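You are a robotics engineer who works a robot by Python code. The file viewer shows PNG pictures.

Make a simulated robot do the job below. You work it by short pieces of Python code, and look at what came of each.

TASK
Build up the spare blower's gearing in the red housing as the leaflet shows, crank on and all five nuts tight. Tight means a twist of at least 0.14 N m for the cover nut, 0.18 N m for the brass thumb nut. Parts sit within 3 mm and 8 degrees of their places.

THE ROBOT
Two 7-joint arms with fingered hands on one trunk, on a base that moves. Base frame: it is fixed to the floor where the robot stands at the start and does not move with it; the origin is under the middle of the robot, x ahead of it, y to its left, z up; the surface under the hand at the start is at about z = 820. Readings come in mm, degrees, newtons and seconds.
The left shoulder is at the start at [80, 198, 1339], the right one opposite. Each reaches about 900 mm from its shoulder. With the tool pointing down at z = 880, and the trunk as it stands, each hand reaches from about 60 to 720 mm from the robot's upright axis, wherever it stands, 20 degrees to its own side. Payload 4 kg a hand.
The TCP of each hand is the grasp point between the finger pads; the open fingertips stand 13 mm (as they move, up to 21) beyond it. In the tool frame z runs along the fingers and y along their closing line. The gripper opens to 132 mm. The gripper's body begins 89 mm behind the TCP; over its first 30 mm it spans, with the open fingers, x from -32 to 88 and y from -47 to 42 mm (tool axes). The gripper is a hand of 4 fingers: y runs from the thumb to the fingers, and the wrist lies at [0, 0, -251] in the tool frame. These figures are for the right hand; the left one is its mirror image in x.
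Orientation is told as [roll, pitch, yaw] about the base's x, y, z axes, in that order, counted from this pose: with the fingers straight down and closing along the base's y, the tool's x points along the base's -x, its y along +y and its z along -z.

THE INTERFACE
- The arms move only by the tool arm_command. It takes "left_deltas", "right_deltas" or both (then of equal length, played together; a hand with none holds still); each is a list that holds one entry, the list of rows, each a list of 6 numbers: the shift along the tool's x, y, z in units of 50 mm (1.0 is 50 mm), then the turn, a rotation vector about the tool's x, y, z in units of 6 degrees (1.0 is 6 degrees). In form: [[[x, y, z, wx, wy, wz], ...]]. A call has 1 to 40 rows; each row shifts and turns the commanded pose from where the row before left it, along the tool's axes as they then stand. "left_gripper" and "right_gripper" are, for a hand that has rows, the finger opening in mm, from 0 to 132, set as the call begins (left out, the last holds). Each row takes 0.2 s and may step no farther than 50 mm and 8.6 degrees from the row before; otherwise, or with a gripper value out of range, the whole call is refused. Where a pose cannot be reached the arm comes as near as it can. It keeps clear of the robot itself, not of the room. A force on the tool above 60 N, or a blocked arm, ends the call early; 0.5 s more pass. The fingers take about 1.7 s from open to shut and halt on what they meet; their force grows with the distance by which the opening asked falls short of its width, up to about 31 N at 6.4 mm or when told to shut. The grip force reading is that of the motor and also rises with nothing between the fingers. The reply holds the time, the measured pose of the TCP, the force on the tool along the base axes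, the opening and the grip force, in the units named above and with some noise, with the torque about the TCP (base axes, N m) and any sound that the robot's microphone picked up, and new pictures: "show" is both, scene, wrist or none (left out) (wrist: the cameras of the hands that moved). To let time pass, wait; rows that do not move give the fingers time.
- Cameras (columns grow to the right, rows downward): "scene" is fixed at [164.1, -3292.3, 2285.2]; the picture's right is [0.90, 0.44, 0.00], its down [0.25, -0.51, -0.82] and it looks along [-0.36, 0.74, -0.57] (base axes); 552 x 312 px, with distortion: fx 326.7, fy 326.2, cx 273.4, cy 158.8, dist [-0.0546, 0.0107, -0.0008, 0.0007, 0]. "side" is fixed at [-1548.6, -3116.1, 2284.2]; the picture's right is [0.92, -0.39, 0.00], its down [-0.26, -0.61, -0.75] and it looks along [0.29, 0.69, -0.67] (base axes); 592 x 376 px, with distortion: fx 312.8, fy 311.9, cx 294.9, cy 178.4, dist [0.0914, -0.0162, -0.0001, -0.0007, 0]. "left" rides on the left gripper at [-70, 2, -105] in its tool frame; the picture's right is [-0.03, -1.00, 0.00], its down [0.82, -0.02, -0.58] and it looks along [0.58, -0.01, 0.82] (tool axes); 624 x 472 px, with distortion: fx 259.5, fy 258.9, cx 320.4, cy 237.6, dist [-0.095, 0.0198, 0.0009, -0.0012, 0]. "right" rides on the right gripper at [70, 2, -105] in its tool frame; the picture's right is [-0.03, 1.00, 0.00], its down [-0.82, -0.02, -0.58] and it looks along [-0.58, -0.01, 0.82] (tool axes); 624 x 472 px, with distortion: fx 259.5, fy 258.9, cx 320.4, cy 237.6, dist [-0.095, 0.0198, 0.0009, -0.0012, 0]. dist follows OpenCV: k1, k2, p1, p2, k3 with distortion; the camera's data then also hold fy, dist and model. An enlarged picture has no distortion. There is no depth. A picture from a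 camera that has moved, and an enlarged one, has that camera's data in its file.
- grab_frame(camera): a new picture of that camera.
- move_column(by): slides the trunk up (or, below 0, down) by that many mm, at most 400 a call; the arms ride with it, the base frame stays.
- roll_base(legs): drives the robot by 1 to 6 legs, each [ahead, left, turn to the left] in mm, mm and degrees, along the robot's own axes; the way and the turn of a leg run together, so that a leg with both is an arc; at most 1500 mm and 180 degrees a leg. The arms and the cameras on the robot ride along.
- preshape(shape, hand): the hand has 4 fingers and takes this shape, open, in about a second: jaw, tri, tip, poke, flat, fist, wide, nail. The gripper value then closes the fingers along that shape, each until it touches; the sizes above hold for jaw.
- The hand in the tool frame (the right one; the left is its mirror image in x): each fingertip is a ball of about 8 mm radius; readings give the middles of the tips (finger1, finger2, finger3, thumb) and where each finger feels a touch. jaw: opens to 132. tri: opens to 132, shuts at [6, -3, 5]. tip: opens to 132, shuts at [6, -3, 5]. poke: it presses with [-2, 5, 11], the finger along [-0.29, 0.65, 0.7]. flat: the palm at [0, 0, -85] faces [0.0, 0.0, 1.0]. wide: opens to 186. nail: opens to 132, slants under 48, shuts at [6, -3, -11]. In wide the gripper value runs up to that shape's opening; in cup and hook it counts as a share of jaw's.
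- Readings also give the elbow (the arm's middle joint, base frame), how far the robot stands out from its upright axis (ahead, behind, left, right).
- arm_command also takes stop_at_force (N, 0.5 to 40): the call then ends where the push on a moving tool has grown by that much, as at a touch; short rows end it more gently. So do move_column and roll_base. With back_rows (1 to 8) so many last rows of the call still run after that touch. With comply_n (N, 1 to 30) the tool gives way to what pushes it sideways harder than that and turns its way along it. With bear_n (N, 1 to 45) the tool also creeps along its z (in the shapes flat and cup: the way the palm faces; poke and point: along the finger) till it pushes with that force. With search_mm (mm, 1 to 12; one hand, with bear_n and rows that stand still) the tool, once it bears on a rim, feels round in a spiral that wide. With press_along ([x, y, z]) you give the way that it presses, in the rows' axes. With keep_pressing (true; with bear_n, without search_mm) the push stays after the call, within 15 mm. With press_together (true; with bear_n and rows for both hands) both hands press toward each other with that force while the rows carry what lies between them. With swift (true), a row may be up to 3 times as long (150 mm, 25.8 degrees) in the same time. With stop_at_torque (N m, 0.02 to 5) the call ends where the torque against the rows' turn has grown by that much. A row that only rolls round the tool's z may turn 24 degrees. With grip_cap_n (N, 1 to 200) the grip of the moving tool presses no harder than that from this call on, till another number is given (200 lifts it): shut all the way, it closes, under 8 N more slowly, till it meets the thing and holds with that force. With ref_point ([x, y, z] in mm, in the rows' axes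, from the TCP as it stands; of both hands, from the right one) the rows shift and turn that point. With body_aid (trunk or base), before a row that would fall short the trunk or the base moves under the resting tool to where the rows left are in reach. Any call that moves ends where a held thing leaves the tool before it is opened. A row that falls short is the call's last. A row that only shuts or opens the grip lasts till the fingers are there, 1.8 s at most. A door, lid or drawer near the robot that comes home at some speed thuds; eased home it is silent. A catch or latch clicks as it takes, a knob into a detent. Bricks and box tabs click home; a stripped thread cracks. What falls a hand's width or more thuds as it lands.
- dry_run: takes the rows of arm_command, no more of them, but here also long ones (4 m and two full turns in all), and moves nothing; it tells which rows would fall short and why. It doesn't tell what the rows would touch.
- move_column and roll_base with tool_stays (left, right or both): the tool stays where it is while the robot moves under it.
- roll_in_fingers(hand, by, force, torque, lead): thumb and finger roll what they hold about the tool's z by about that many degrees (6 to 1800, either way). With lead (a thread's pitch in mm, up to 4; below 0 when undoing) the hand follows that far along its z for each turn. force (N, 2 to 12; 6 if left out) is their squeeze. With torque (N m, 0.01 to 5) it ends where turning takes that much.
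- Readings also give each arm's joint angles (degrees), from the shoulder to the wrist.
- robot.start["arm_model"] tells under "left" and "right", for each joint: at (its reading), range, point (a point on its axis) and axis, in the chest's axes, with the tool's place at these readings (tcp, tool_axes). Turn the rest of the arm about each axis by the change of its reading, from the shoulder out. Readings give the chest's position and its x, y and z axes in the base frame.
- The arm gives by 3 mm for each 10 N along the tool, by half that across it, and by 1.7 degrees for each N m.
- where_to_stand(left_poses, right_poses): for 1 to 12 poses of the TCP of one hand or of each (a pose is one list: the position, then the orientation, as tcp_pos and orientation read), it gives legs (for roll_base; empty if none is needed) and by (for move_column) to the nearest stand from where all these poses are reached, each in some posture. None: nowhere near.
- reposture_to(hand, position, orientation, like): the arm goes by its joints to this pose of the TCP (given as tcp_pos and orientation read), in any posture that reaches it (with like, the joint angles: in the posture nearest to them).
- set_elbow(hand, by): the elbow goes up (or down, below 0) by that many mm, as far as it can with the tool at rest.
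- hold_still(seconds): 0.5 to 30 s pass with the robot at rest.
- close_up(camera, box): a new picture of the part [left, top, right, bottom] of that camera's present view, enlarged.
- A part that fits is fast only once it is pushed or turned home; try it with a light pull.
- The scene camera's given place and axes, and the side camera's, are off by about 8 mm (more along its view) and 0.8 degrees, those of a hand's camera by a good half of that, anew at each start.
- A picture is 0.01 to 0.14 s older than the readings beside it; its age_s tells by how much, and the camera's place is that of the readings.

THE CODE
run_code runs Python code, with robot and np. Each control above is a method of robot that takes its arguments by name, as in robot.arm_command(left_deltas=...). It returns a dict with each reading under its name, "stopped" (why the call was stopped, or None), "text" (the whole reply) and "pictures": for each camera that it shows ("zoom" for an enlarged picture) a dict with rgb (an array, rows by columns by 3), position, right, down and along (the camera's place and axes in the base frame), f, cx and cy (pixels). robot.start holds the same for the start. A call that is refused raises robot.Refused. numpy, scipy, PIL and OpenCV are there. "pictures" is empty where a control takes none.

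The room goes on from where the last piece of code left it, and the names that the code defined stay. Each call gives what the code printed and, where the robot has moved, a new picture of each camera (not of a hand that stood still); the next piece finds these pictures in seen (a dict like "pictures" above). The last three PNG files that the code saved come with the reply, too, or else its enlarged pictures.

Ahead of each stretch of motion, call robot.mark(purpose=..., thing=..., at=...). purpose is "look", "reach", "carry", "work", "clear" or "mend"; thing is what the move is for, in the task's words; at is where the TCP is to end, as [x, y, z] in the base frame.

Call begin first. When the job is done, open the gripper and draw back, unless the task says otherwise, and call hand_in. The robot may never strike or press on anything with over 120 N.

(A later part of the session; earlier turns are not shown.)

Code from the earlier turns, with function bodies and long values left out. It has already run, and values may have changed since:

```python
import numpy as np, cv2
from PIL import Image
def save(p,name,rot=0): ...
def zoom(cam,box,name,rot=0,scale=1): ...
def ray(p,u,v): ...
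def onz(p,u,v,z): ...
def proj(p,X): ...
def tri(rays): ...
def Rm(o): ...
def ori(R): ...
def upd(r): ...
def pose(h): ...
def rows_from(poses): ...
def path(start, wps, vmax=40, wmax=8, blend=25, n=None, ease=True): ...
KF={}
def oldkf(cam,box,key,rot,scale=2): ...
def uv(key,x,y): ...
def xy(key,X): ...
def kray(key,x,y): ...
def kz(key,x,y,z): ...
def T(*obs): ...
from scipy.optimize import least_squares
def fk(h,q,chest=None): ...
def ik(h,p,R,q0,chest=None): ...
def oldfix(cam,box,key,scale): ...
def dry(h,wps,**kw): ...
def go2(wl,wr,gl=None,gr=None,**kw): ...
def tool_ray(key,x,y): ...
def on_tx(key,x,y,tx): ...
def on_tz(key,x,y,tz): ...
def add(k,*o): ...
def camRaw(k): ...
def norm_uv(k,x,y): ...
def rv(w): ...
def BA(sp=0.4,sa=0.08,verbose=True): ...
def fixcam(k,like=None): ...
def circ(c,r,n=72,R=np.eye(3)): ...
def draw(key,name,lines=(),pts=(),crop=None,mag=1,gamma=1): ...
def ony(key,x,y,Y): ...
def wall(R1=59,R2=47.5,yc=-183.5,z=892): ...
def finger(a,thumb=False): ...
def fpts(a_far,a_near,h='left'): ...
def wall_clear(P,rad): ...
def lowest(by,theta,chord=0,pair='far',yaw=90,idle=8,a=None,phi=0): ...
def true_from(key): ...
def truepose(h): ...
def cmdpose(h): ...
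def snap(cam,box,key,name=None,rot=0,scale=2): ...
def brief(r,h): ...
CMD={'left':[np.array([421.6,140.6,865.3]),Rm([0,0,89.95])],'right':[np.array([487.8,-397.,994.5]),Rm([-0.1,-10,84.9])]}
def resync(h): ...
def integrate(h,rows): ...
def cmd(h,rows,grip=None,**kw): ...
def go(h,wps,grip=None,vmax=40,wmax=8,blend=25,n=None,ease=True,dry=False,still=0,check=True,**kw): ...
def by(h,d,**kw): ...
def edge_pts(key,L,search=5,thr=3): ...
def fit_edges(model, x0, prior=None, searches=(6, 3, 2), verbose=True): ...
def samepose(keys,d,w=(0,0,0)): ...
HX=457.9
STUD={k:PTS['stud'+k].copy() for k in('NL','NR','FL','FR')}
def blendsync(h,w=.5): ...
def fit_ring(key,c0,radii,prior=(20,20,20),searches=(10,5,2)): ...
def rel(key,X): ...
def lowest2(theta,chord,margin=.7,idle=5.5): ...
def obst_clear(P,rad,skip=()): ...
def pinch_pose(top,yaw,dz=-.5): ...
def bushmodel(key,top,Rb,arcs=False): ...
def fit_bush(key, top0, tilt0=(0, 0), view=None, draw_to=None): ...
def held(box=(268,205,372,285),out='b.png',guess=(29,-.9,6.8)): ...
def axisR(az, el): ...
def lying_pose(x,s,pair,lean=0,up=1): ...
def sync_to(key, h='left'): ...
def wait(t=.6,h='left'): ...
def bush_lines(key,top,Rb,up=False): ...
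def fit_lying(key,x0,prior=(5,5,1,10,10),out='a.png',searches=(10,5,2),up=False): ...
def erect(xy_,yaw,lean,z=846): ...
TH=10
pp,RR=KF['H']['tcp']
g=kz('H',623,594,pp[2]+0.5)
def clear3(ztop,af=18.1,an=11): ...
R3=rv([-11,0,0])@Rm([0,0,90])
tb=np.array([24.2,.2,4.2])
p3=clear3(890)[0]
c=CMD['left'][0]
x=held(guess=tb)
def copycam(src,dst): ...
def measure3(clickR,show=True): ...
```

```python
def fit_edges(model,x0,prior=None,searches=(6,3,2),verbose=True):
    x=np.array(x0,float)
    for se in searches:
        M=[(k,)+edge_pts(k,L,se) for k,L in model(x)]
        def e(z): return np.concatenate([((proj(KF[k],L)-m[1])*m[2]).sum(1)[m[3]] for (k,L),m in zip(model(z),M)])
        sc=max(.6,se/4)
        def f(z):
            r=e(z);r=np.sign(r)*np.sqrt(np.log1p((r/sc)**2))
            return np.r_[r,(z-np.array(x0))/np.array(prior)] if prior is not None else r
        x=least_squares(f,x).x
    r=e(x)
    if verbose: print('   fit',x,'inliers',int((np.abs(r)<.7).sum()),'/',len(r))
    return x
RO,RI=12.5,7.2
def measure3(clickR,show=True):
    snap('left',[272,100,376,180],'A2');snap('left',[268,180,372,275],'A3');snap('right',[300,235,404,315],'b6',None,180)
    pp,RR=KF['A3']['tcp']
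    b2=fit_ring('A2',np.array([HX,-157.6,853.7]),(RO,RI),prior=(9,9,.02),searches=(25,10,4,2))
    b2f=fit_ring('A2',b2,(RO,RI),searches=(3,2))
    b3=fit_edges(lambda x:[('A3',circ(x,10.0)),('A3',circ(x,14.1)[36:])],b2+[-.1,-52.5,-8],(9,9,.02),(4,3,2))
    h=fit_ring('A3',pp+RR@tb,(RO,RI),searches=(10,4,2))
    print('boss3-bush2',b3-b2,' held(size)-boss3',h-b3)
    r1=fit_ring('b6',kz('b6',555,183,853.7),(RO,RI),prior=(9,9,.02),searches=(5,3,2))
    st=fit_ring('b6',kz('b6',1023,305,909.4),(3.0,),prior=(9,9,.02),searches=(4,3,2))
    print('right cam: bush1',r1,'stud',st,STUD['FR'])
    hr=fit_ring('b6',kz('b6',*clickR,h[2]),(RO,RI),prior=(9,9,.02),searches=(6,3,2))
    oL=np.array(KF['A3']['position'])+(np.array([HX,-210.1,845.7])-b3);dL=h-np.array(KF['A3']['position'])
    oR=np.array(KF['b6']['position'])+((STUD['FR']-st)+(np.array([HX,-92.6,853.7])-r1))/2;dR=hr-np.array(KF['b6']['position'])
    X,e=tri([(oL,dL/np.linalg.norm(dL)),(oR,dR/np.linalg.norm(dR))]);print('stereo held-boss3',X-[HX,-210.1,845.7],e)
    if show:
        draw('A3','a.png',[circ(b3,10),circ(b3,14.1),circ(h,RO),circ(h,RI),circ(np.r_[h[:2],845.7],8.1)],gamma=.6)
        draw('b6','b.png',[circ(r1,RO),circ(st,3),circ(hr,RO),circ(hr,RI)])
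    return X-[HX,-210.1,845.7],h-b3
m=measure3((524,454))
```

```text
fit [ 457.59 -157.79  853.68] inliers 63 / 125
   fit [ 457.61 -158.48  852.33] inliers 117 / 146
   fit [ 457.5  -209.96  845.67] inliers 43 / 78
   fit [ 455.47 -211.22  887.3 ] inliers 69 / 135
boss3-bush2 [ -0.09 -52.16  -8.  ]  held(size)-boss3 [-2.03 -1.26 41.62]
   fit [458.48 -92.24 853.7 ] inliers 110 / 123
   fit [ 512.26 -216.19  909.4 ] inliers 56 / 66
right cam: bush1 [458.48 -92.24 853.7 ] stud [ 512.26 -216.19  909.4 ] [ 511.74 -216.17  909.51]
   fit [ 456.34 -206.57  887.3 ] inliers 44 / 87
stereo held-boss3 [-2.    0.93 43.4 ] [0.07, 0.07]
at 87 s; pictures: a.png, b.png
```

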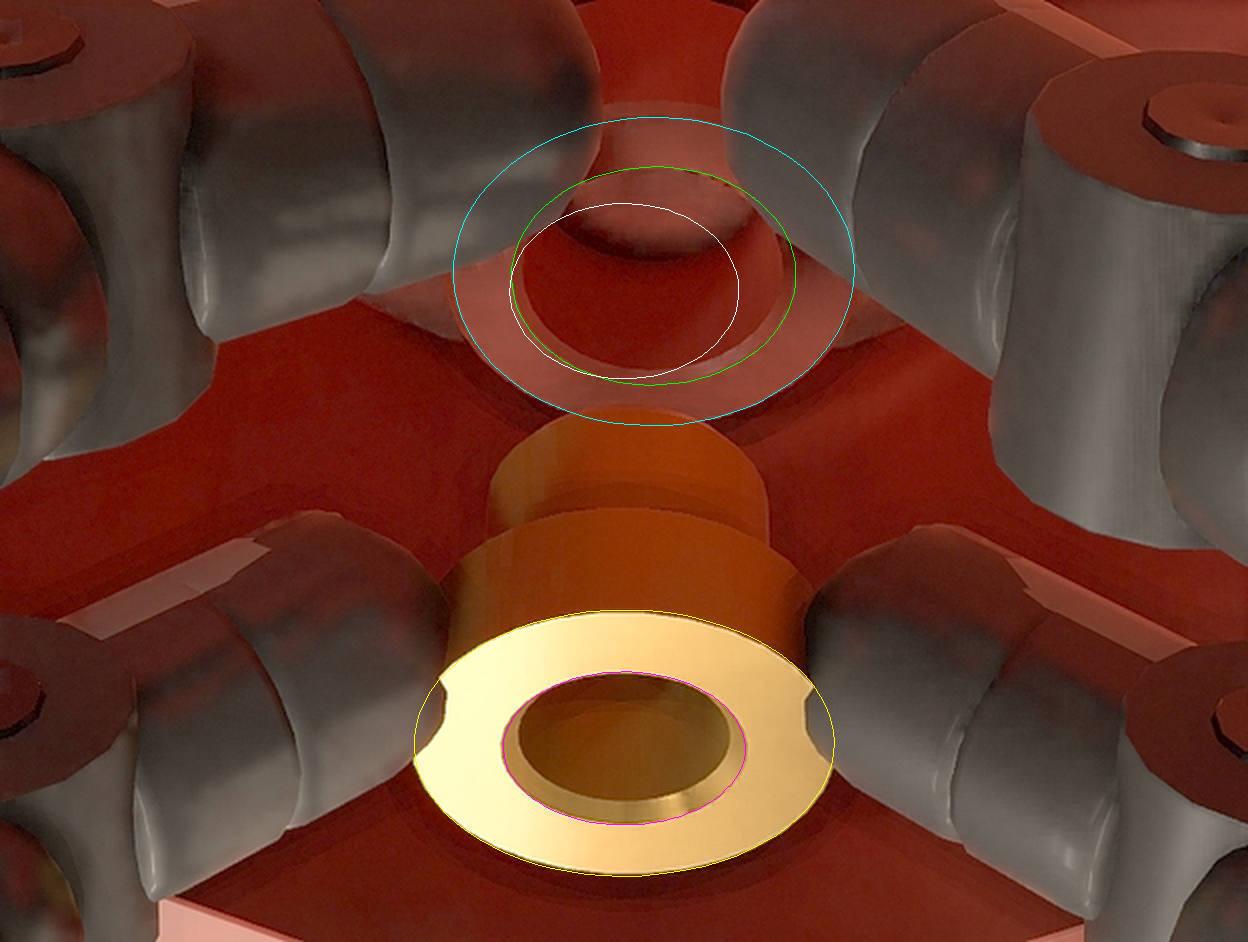

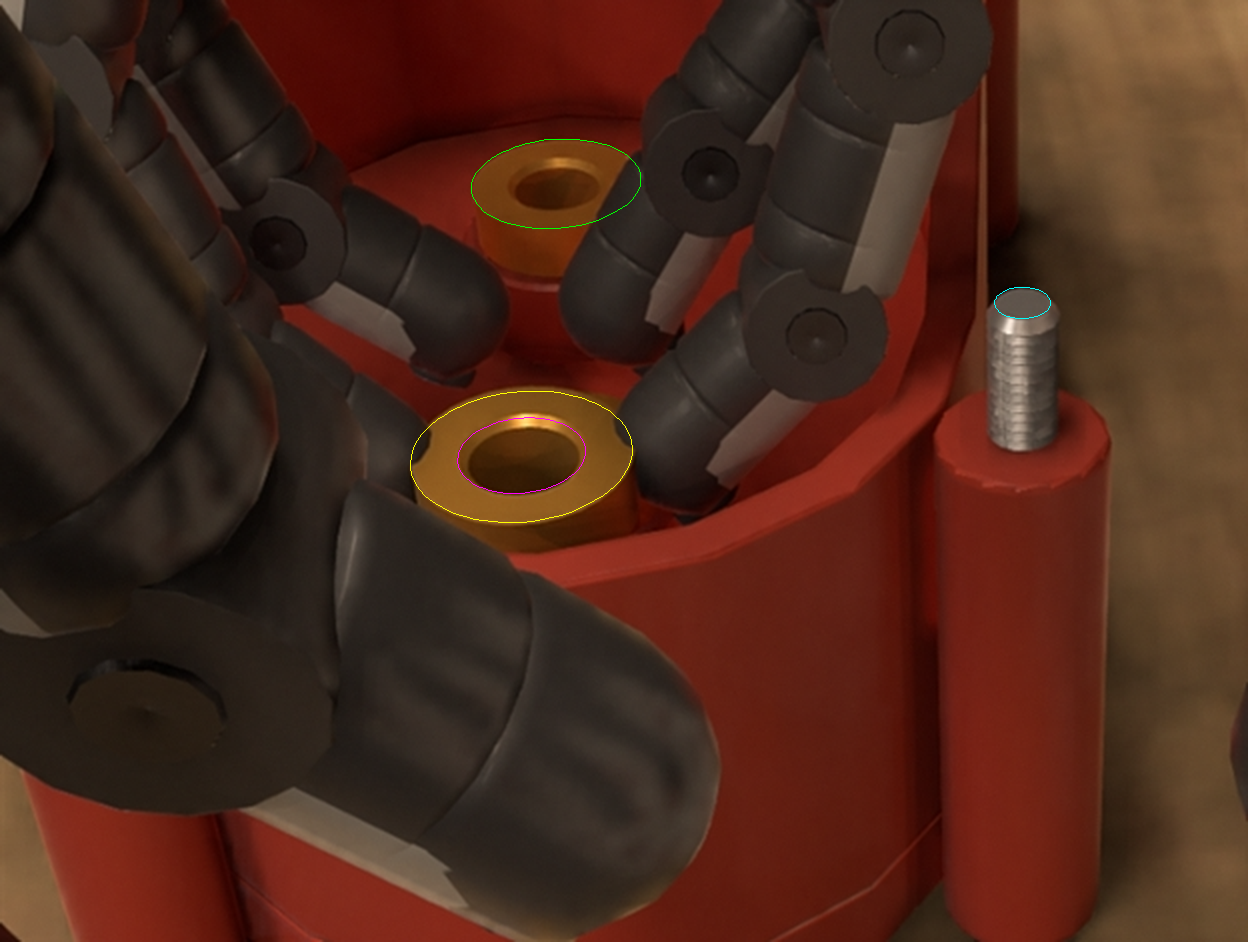

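```python
import inspect
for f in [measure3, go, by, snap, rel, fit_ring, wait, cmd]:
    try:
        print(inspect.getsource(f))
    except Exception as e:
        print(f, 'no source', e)
print(CMD)
print(pose('left'), pose('right'))
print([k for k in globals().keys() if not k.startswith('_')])
```

```text
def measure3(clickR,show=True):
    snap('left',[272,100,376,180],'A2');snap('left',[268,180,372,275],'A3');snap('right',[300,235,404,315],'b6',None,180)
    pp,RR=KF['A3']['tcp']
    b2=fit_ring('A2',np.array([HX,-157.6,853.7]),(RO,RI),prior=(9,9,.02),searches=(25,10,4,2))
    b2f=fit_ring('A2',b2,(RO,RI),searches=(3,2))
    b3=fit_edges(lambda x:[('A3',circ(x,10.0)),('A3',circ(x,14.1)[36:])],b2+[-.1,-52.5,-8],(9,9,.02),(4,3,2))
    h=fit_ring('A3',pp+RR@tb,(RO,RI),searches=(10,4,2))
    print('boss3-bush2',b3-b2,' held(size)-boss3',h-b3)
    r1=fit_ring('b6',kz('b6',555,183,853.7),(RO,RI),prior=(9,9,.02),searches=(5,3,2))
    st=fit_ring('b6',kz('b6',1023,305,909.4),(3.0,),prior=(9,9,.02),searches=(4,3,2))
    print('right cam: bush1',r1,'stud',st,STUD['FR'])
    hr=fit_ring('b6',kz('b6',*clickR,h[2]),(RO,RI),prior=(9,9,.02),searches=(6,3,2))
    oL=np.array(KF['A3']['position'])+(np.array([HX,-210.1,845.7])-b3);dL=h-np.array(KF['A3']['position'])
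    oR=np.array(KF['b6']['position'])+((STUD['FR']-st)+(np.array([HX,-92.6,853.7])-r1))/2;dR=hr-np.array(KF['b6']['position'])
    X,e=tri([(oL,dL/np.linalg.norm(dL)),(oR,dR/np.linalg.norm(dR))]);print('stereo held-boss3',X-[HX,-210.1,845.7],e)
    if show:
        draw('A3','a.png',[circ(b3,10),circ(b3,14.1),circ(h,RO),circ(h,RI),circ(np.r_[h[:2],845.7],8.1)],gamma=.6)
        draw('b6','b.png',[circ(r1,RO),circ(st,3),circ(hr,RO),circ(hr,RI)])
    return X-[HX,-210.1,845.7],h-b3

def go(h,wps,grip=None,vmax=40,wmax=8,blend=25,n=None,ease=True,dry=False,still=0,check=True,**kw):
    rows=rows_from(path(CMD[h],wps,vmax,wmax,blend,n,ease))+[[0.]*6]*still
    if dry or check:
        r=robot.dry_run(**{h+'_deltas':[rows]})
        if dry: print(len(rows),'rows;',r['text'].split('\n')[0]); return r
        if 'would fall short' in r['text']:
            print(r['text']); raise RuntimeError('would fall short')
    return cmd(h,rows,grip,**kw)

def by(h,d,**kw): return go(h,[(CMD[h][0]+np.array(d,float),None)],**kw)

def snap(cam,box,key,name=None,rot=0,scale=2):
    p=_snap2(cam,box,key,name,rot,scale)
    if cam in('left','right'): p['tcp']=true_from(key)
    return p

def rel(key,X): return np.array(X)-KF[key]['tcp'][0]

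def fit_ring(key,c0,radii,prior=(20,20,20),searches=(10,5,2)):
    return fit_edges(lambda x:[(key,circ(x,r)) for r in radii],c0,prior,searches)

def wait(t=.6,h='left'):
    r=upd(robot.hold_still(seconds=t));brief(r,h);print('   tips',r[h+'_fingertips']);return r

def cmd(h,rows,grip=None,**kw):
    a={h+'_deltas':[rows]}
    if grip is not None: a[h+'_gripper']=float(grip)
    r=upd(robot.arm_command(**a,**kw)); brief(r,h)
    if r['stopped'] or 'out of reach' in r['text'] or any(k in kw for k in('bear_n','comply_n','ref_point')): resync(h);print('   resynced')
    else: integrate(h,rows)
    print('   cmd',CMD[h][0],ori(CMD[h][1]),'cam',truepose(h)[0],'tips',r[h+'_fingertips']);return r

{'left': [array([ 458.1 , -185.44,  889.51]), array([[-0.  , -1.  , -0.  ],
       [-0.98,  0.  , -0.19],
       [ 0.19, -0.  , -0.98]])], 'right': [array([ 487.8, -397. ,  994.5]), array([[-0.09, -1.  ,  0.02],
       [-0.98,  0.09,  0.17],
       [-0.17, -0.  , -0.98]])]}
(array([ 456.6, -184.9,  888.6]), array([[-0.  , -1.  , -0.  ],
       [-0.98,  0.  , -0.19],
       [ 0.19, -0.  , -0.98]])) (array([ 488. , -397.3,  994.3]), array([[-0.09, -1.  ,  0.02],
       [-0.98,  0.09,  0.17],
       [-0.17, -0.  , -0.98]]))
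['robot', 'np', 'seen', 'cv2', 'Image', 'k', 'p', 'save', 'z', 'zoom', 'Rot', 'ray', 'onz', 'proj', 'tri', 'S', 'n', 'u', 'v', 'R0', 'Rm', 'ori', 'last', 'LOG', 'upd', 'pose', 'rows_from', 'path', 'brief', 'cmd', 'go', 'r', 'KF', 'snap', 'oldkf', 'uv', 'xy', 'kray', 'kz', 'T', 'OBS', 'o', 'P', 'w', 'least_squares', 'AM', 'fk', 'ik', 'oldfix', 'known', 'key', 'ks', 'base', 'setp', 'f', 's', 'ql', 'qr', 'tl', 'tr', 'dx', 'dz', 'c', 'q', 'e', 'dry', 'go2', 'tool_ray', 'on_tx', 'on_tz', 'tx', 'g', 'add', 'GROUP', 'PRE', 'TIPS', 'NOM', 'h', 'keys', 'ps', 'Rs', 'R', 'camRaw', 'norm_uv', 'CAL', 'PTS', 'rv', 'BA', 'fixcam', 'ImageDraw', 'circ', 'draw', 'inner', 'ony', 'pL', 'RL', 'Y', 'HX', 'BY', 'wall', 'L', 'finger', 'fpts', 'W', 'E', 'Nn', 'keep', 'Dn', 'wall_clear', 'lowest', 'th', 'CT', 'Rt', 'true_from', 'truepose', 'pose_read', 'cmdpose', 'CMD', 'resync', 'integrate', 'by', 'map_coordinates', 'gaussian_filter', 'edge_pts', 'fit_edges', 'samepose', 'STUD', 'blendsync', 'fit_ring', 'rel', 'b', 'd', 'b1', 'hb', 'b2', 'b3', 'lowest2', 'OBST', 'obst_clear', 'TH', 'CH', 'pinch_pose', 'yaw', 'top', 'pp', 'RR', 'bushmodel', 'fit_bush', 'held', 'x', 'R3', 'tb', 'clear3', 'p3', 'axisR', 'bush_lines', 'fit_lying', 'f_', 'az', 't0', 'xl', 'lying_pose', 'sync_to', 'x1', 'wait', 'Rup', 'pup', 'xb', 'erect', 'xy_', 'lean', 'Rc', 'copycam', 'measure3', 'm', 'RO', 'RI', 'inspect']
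at 87 s; pictures: none, as the robot has not moved
```

```python
r=robot.grab_frame(camera='left');Image.fromarray(r['pictures']['left']['rgb']).resize((1248,944)).save('l.png')
measure3((524,454))
```

```text
   fit [ 457.59 -157.79  853.68] inliers 62 / 125
   fit [ 457.61 -158.48  852.34] inliers 118 / 146
   fit [ 457.5  -209.96  845.67] inliers 41 / 84
   fit [ 455.45 -211.15  887.35] inliers 67 / 135
boss3-bush2 [ -0.1  -52.17  -8.  ]  held(size)-boss3 [-2.04 -1.19 41.68]
   fit [458.49 -92.25 853.7 ] inliers 106 / 121
   fit [ 512.27 -216.18  909.4 ] inliers 56 / 66
right cam: bush1 [458.49 -92.25 853.7 ] stud [ 512.27 -216.18  909.4 ] [ 511.74 -216.17  909.51]
   fit [ 456.37 -206.67  887.36] inliers 40 / 86
stereo held-boss3 [-2.    0.92 43.39] [0.08, 0.08]
at 87 s; pictures: l.png, a.png, b.png
```

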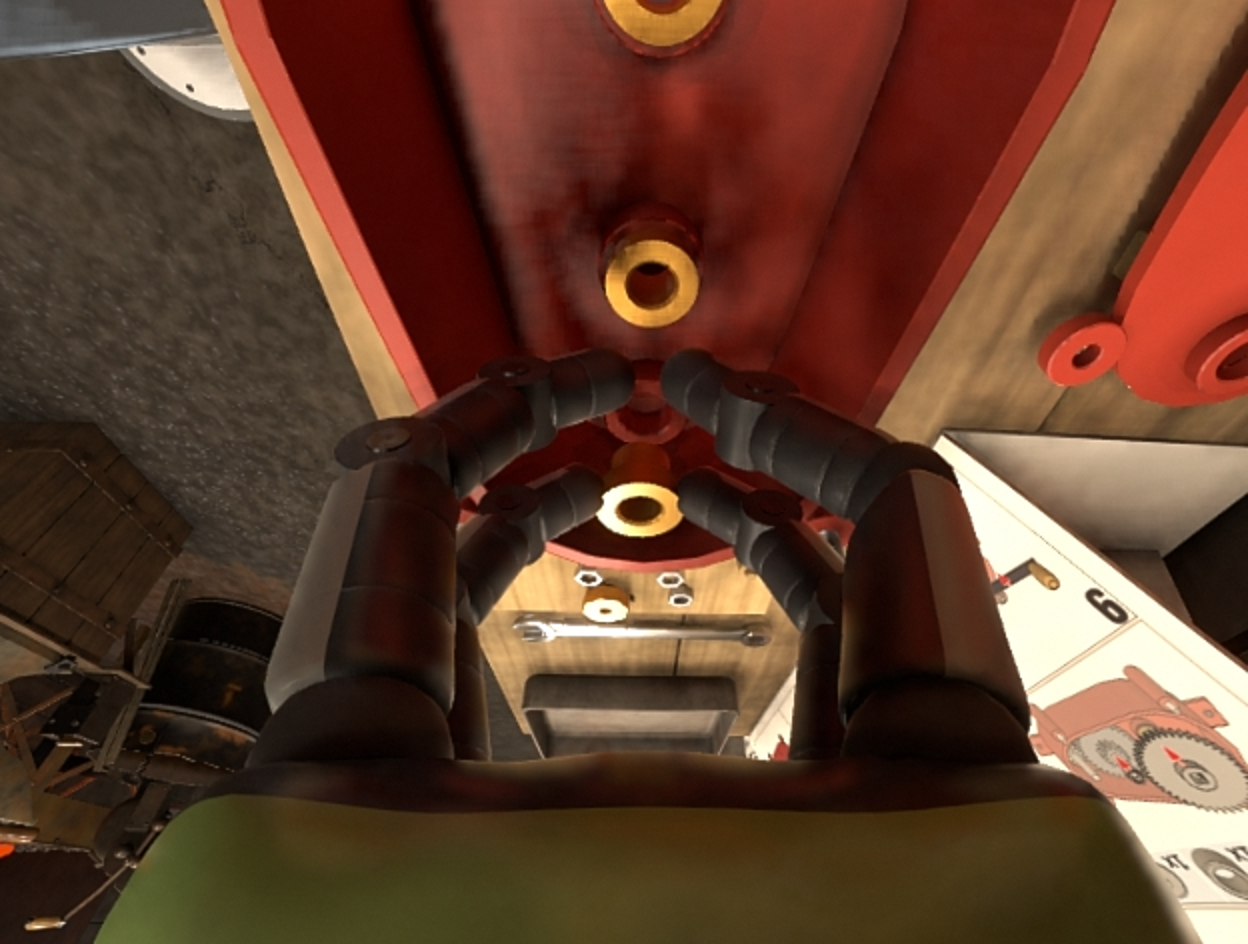

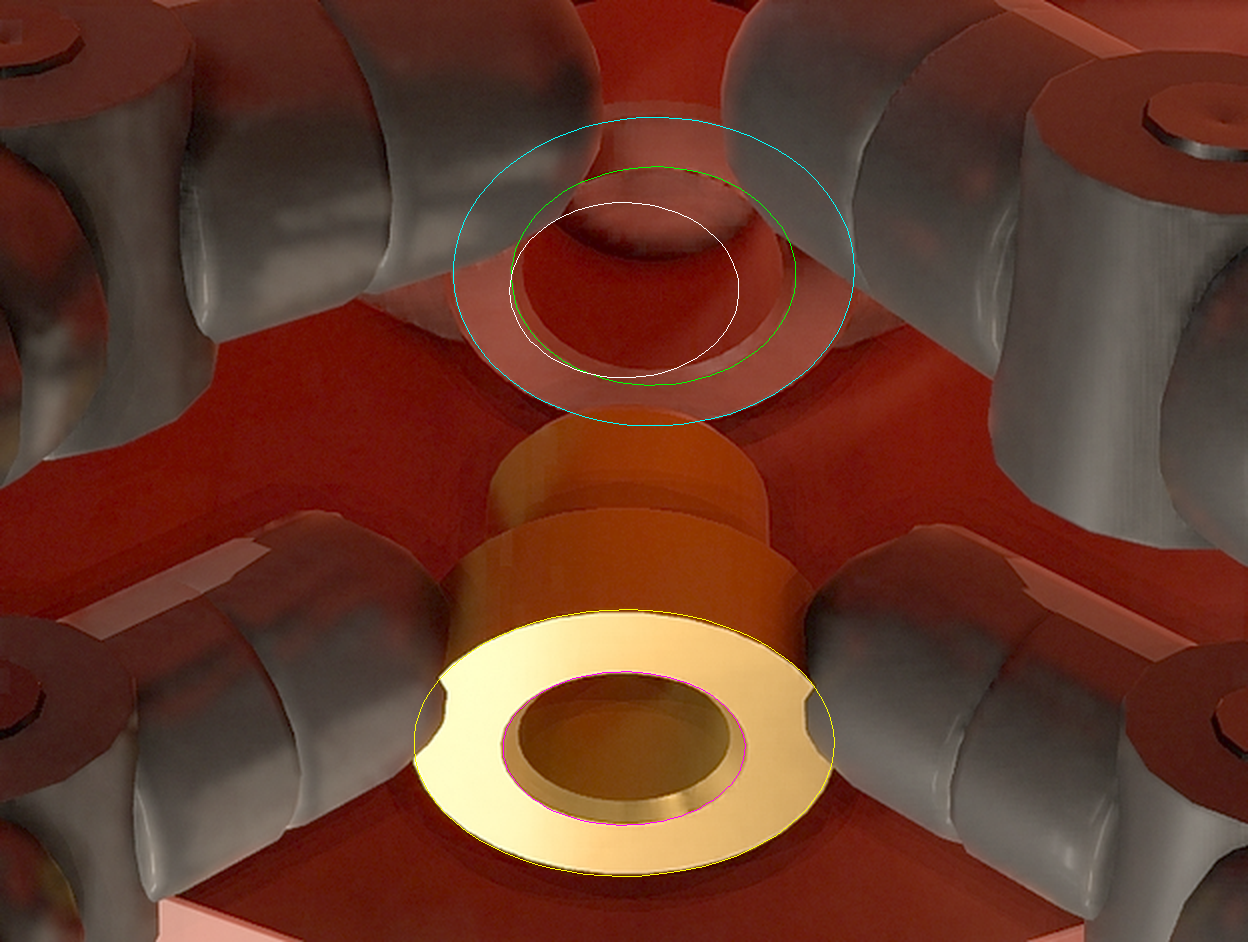

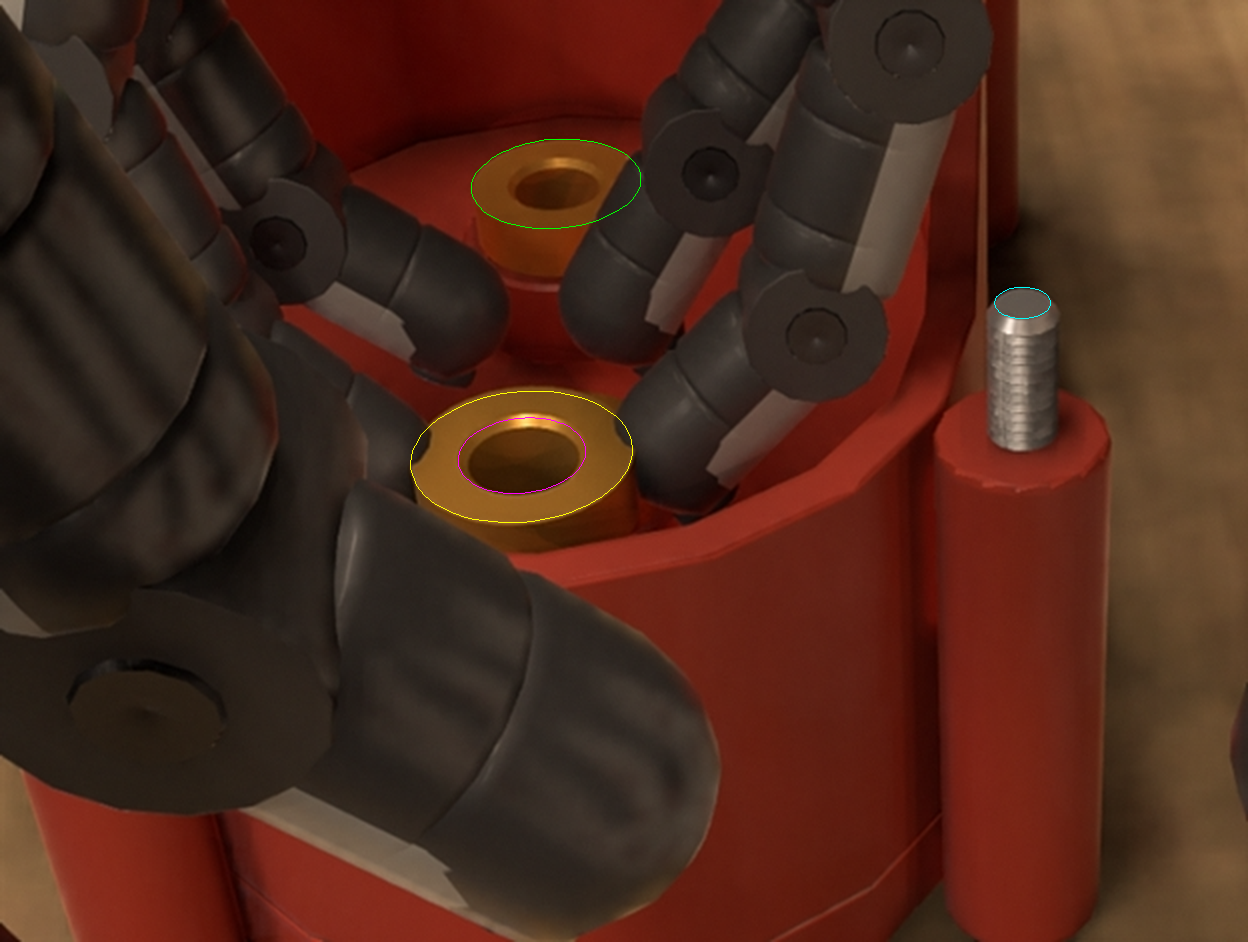

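```python
robot.mark(purpose='carry',thing='third brass bush',at=[459,-185.5,883])
for z in (885,883,881,879): print(z,clear3(z))
by('left',(2.0,-0.6,-6),n=2,still=4)
measure3((540,480))
```

```text
885 (array([ 458.1 , -185.44,  884.51]), np.float64(3.2), np.float64(14.7))
883 (array([ 458.1 , -185.44,  882.51]), np.float64(2.0), np.float64(12.7))
881 (array([ 458.1 , -185.44,  880.51]), np.float64(1.0), np.float64(10.7))
879 (array([ 458.1 , -185.44,  878.51]), np.float64(0.5), np.float64(8.7))
t 88.3 stop: None | left [457.8, -186.7, 883.2] [0.0, 11.0, 89.8] F [-1.8, 1.3, -0.3] T [-0.02, -0.04, 0.04] w 17.8 gf 6.5
   > left_mean force: [-1.37, 0.57, 0.48]
   > left_touch: [-, [19.5, 12.5, 6.5], [19.1, -12.0, 5.1], -]
   > right_mean force: [-0.04, 0.27, -0.03]
   cmd [ 460.1  -186.04  883.51] [ 0. 11. 90.] cam [ 460.18 -186.42  882.64] tips [[-18.1, 10.3, 2.1], [18.4, 18.1, 4.8], [17.6, -17.2, 5.2], [-17.7, -11.5, 3.3]]
   fit [ 459.91 -158.37  853.68] inliers 74 / 131
   fit [ 459.96 -158.96  852.57] inliers 119 / 145
   fit [ 459.76 -210.64  845.68] inliers 39 / 75
   fit [ 459.71 -212.76  881.78] inliers 60 / 130
boss3-bush2 [ -0.15 -52.27  -8.  ]  held(size)-boss3 [-0.05 -2.12 36.1 ]
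   fit [458.42 -92.21 853.7 ] inliers 118 / 131
   fit [ 512.21 -216.15  909.4 ] inliers 60 / 68
right cam: bush1 [458.42 -92.21 853.7 ] stud [ 512.21 -216.15  909.4 ] [ 511.74 -216.17  909.51]
   fit [ 457.8  -205.39  881.77] inliers 31 / 64
stereo held-boss3 [-0.23  1.04 38.67] [0.13, 0.13]
at 88 s; pictures: scene, left, side, a.png, b.png
```

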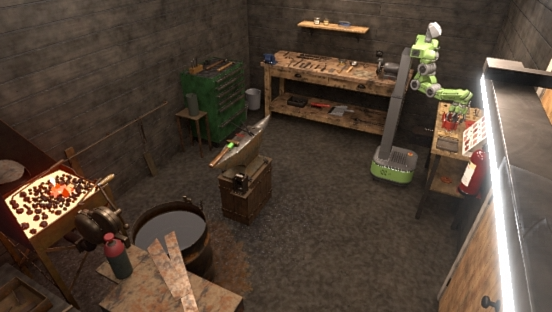

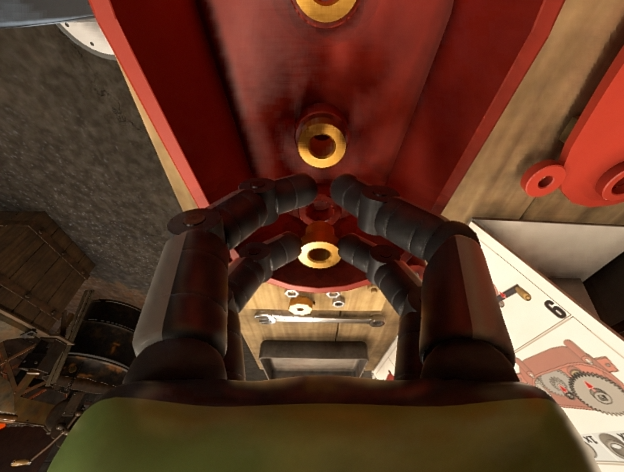

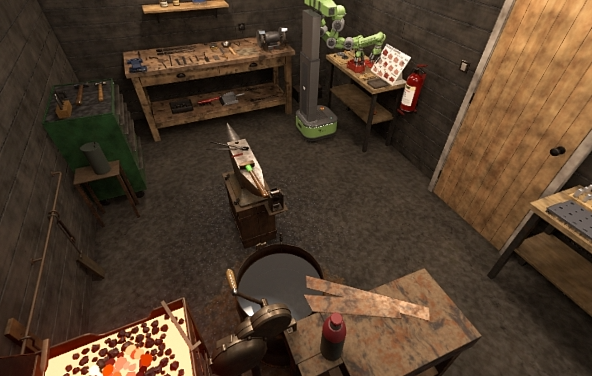

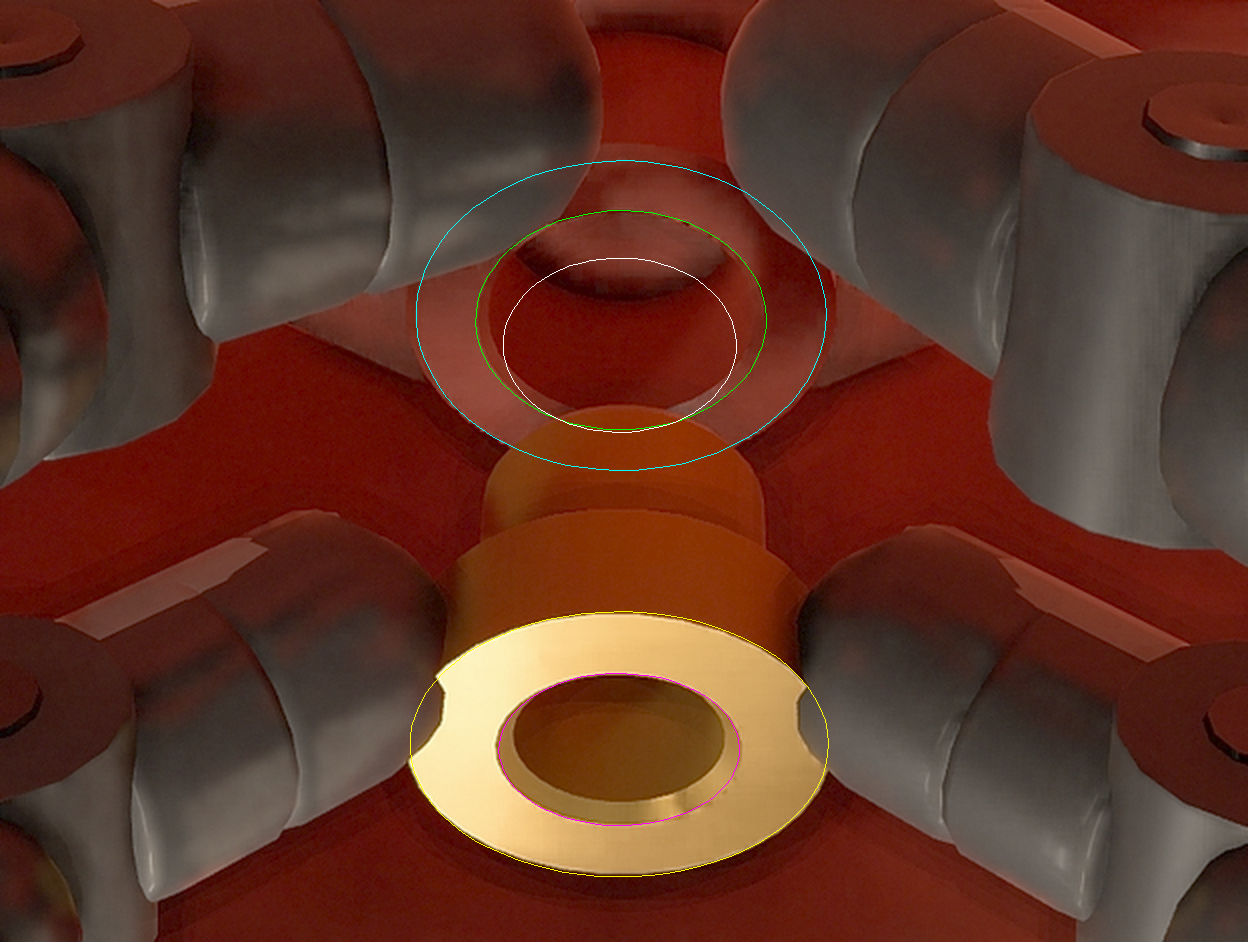

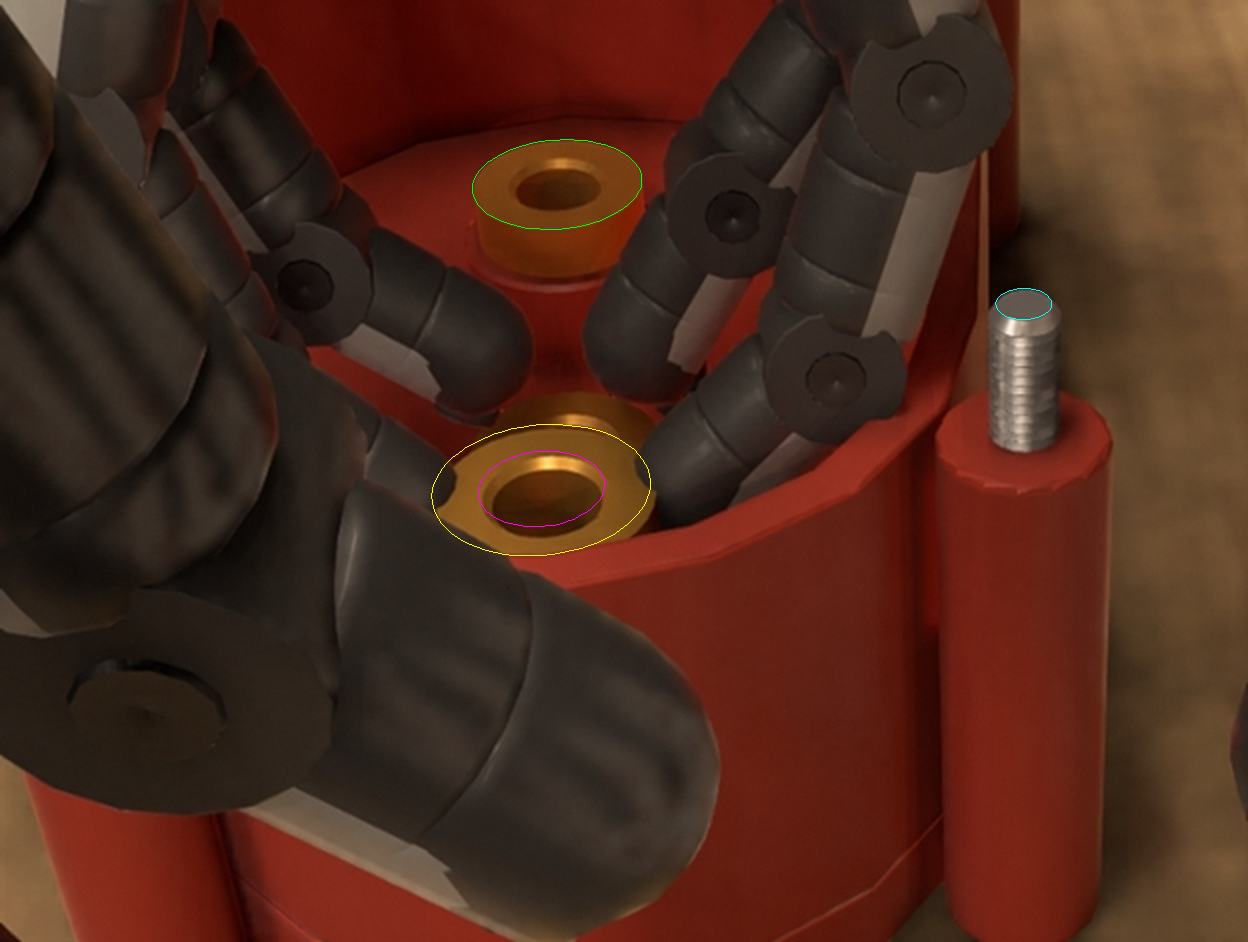

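```python
measure3((543,496))
```

```text
fit [ 459.91 -158.37  853.68] inliers 75 / 131
   fit [ 459.97 -158.96  852.56] inliers 122 / 145
   fit [ 459.76 -210.64  845.68] inliers 36 / 75
   fit [ 459.71 -212.65  881.87] inliers 61 / 127
boss3-bush2 [ -0.15 -52.27  -8.  ]  held(size)-boss3 [-0.05 -2.01 36.19]
   fit [458.42 -92.21 853.7 ] inliers 115 / 129
   fit [ 512.22 -216.15  909.4 ] inliers 57 / 67
right cam: bush1 [458.42 -92.21 853.7 ] stud [ 512.22 -216.15  909.4 ] [ 511.74 -216.17  909.51]
   fit [ 458.36 -206.49  881.87] inliers 56 / 96
stereo held-boss3 [ 0.02  0.6  38.29] [0.12, 0.12]
at 88 s; pictures: a.png, b.png
```

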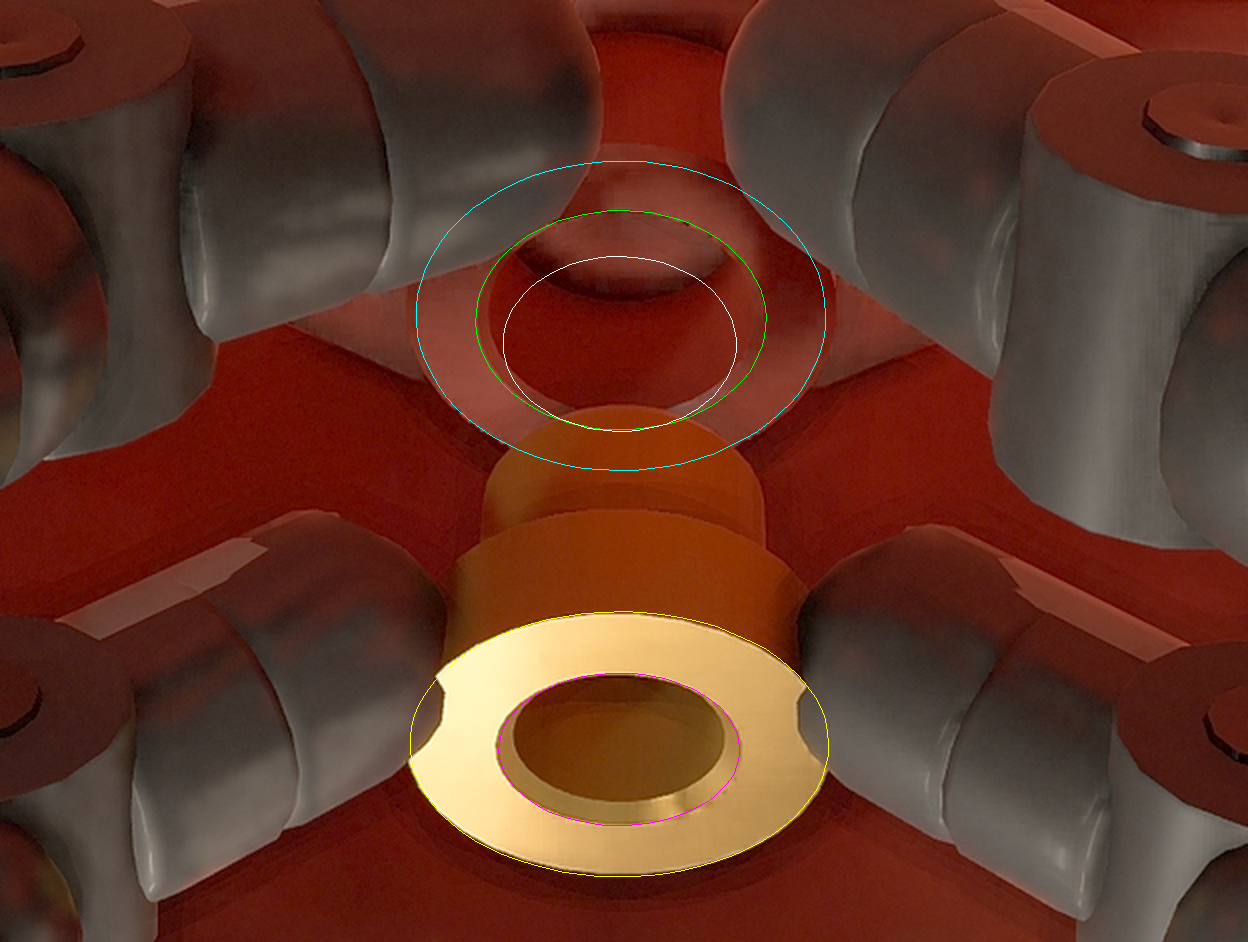

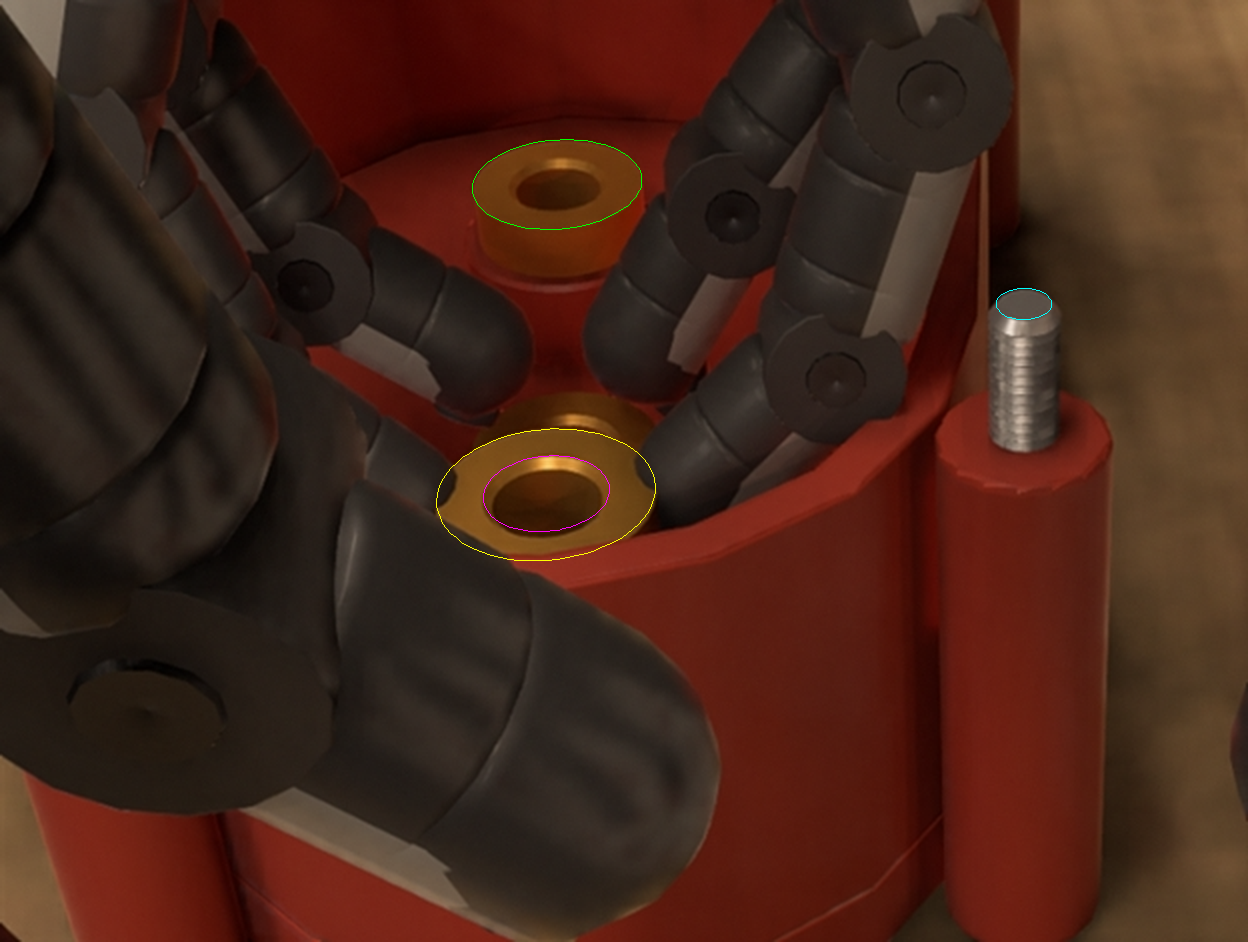

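```python
by('left',(-0.2,0,2.5),n=1,still=3)
m=measure3((541,483))
```

```text
t 89.2 stop: None | left [458.4, -186.8, 884.0] [0.0, 10.9, 89.8] F [-1.2, 0.1, -0.2] T [0.01, -0.02, 0.0] w 17.8 gf 5.7
   > left_mean force: [-0.37, -0.05, -0.29]
   > left_touch: [-, [20.8, 12.3, 5.8], [18.9, -12.1, 5.0], -]
   > right_mean force: [0.04, -0.12, 0.16]
   cmd [ 459.9  -186.04  886.01] [ 0. 11. 90.] cam [ 459.15 -186.74  883.55] tips [[-18.1, 10.3, 2.1], [18.4, 18.1, 4.8], [17.6, -17.2, 5.2], [-17.7, -11.5, 3.3]]
   fit [ 458.22 -158.23  853.69] inliers 46 / 101
   fit [ 458.36 -159.28  851.71] inliers 129 / 146
   fit [ 458.05 -210.34  845.68] inliers 38 / 68
   fit [ 458.79 -213.37  882.43] inliers 65 / 124
boss3-bush2 [ -0.17 -52.1   -8.  ]  held(size)-boss3 [ 0.74 -3.04 36.75]
   fit [458.41 -92.3  853.7 ] inliers 122 / 133
   fit [ 512.24 -216.25  909.4 ] inliers 56 / 63
right cam: bush1 [458.41 -92.3  853.7 ] stud [ 512.24 -216.25  909.4 ] [ 511.74 -216.17  909.51]
   fit [ 458.7  -205.76  882.43] inliers 53 / 94
stereo held-boss3 [ 0.61  0.43 39.57] [0.07, 0.07]
at 89 s; pictures: scene, side, a.png, b.png
```

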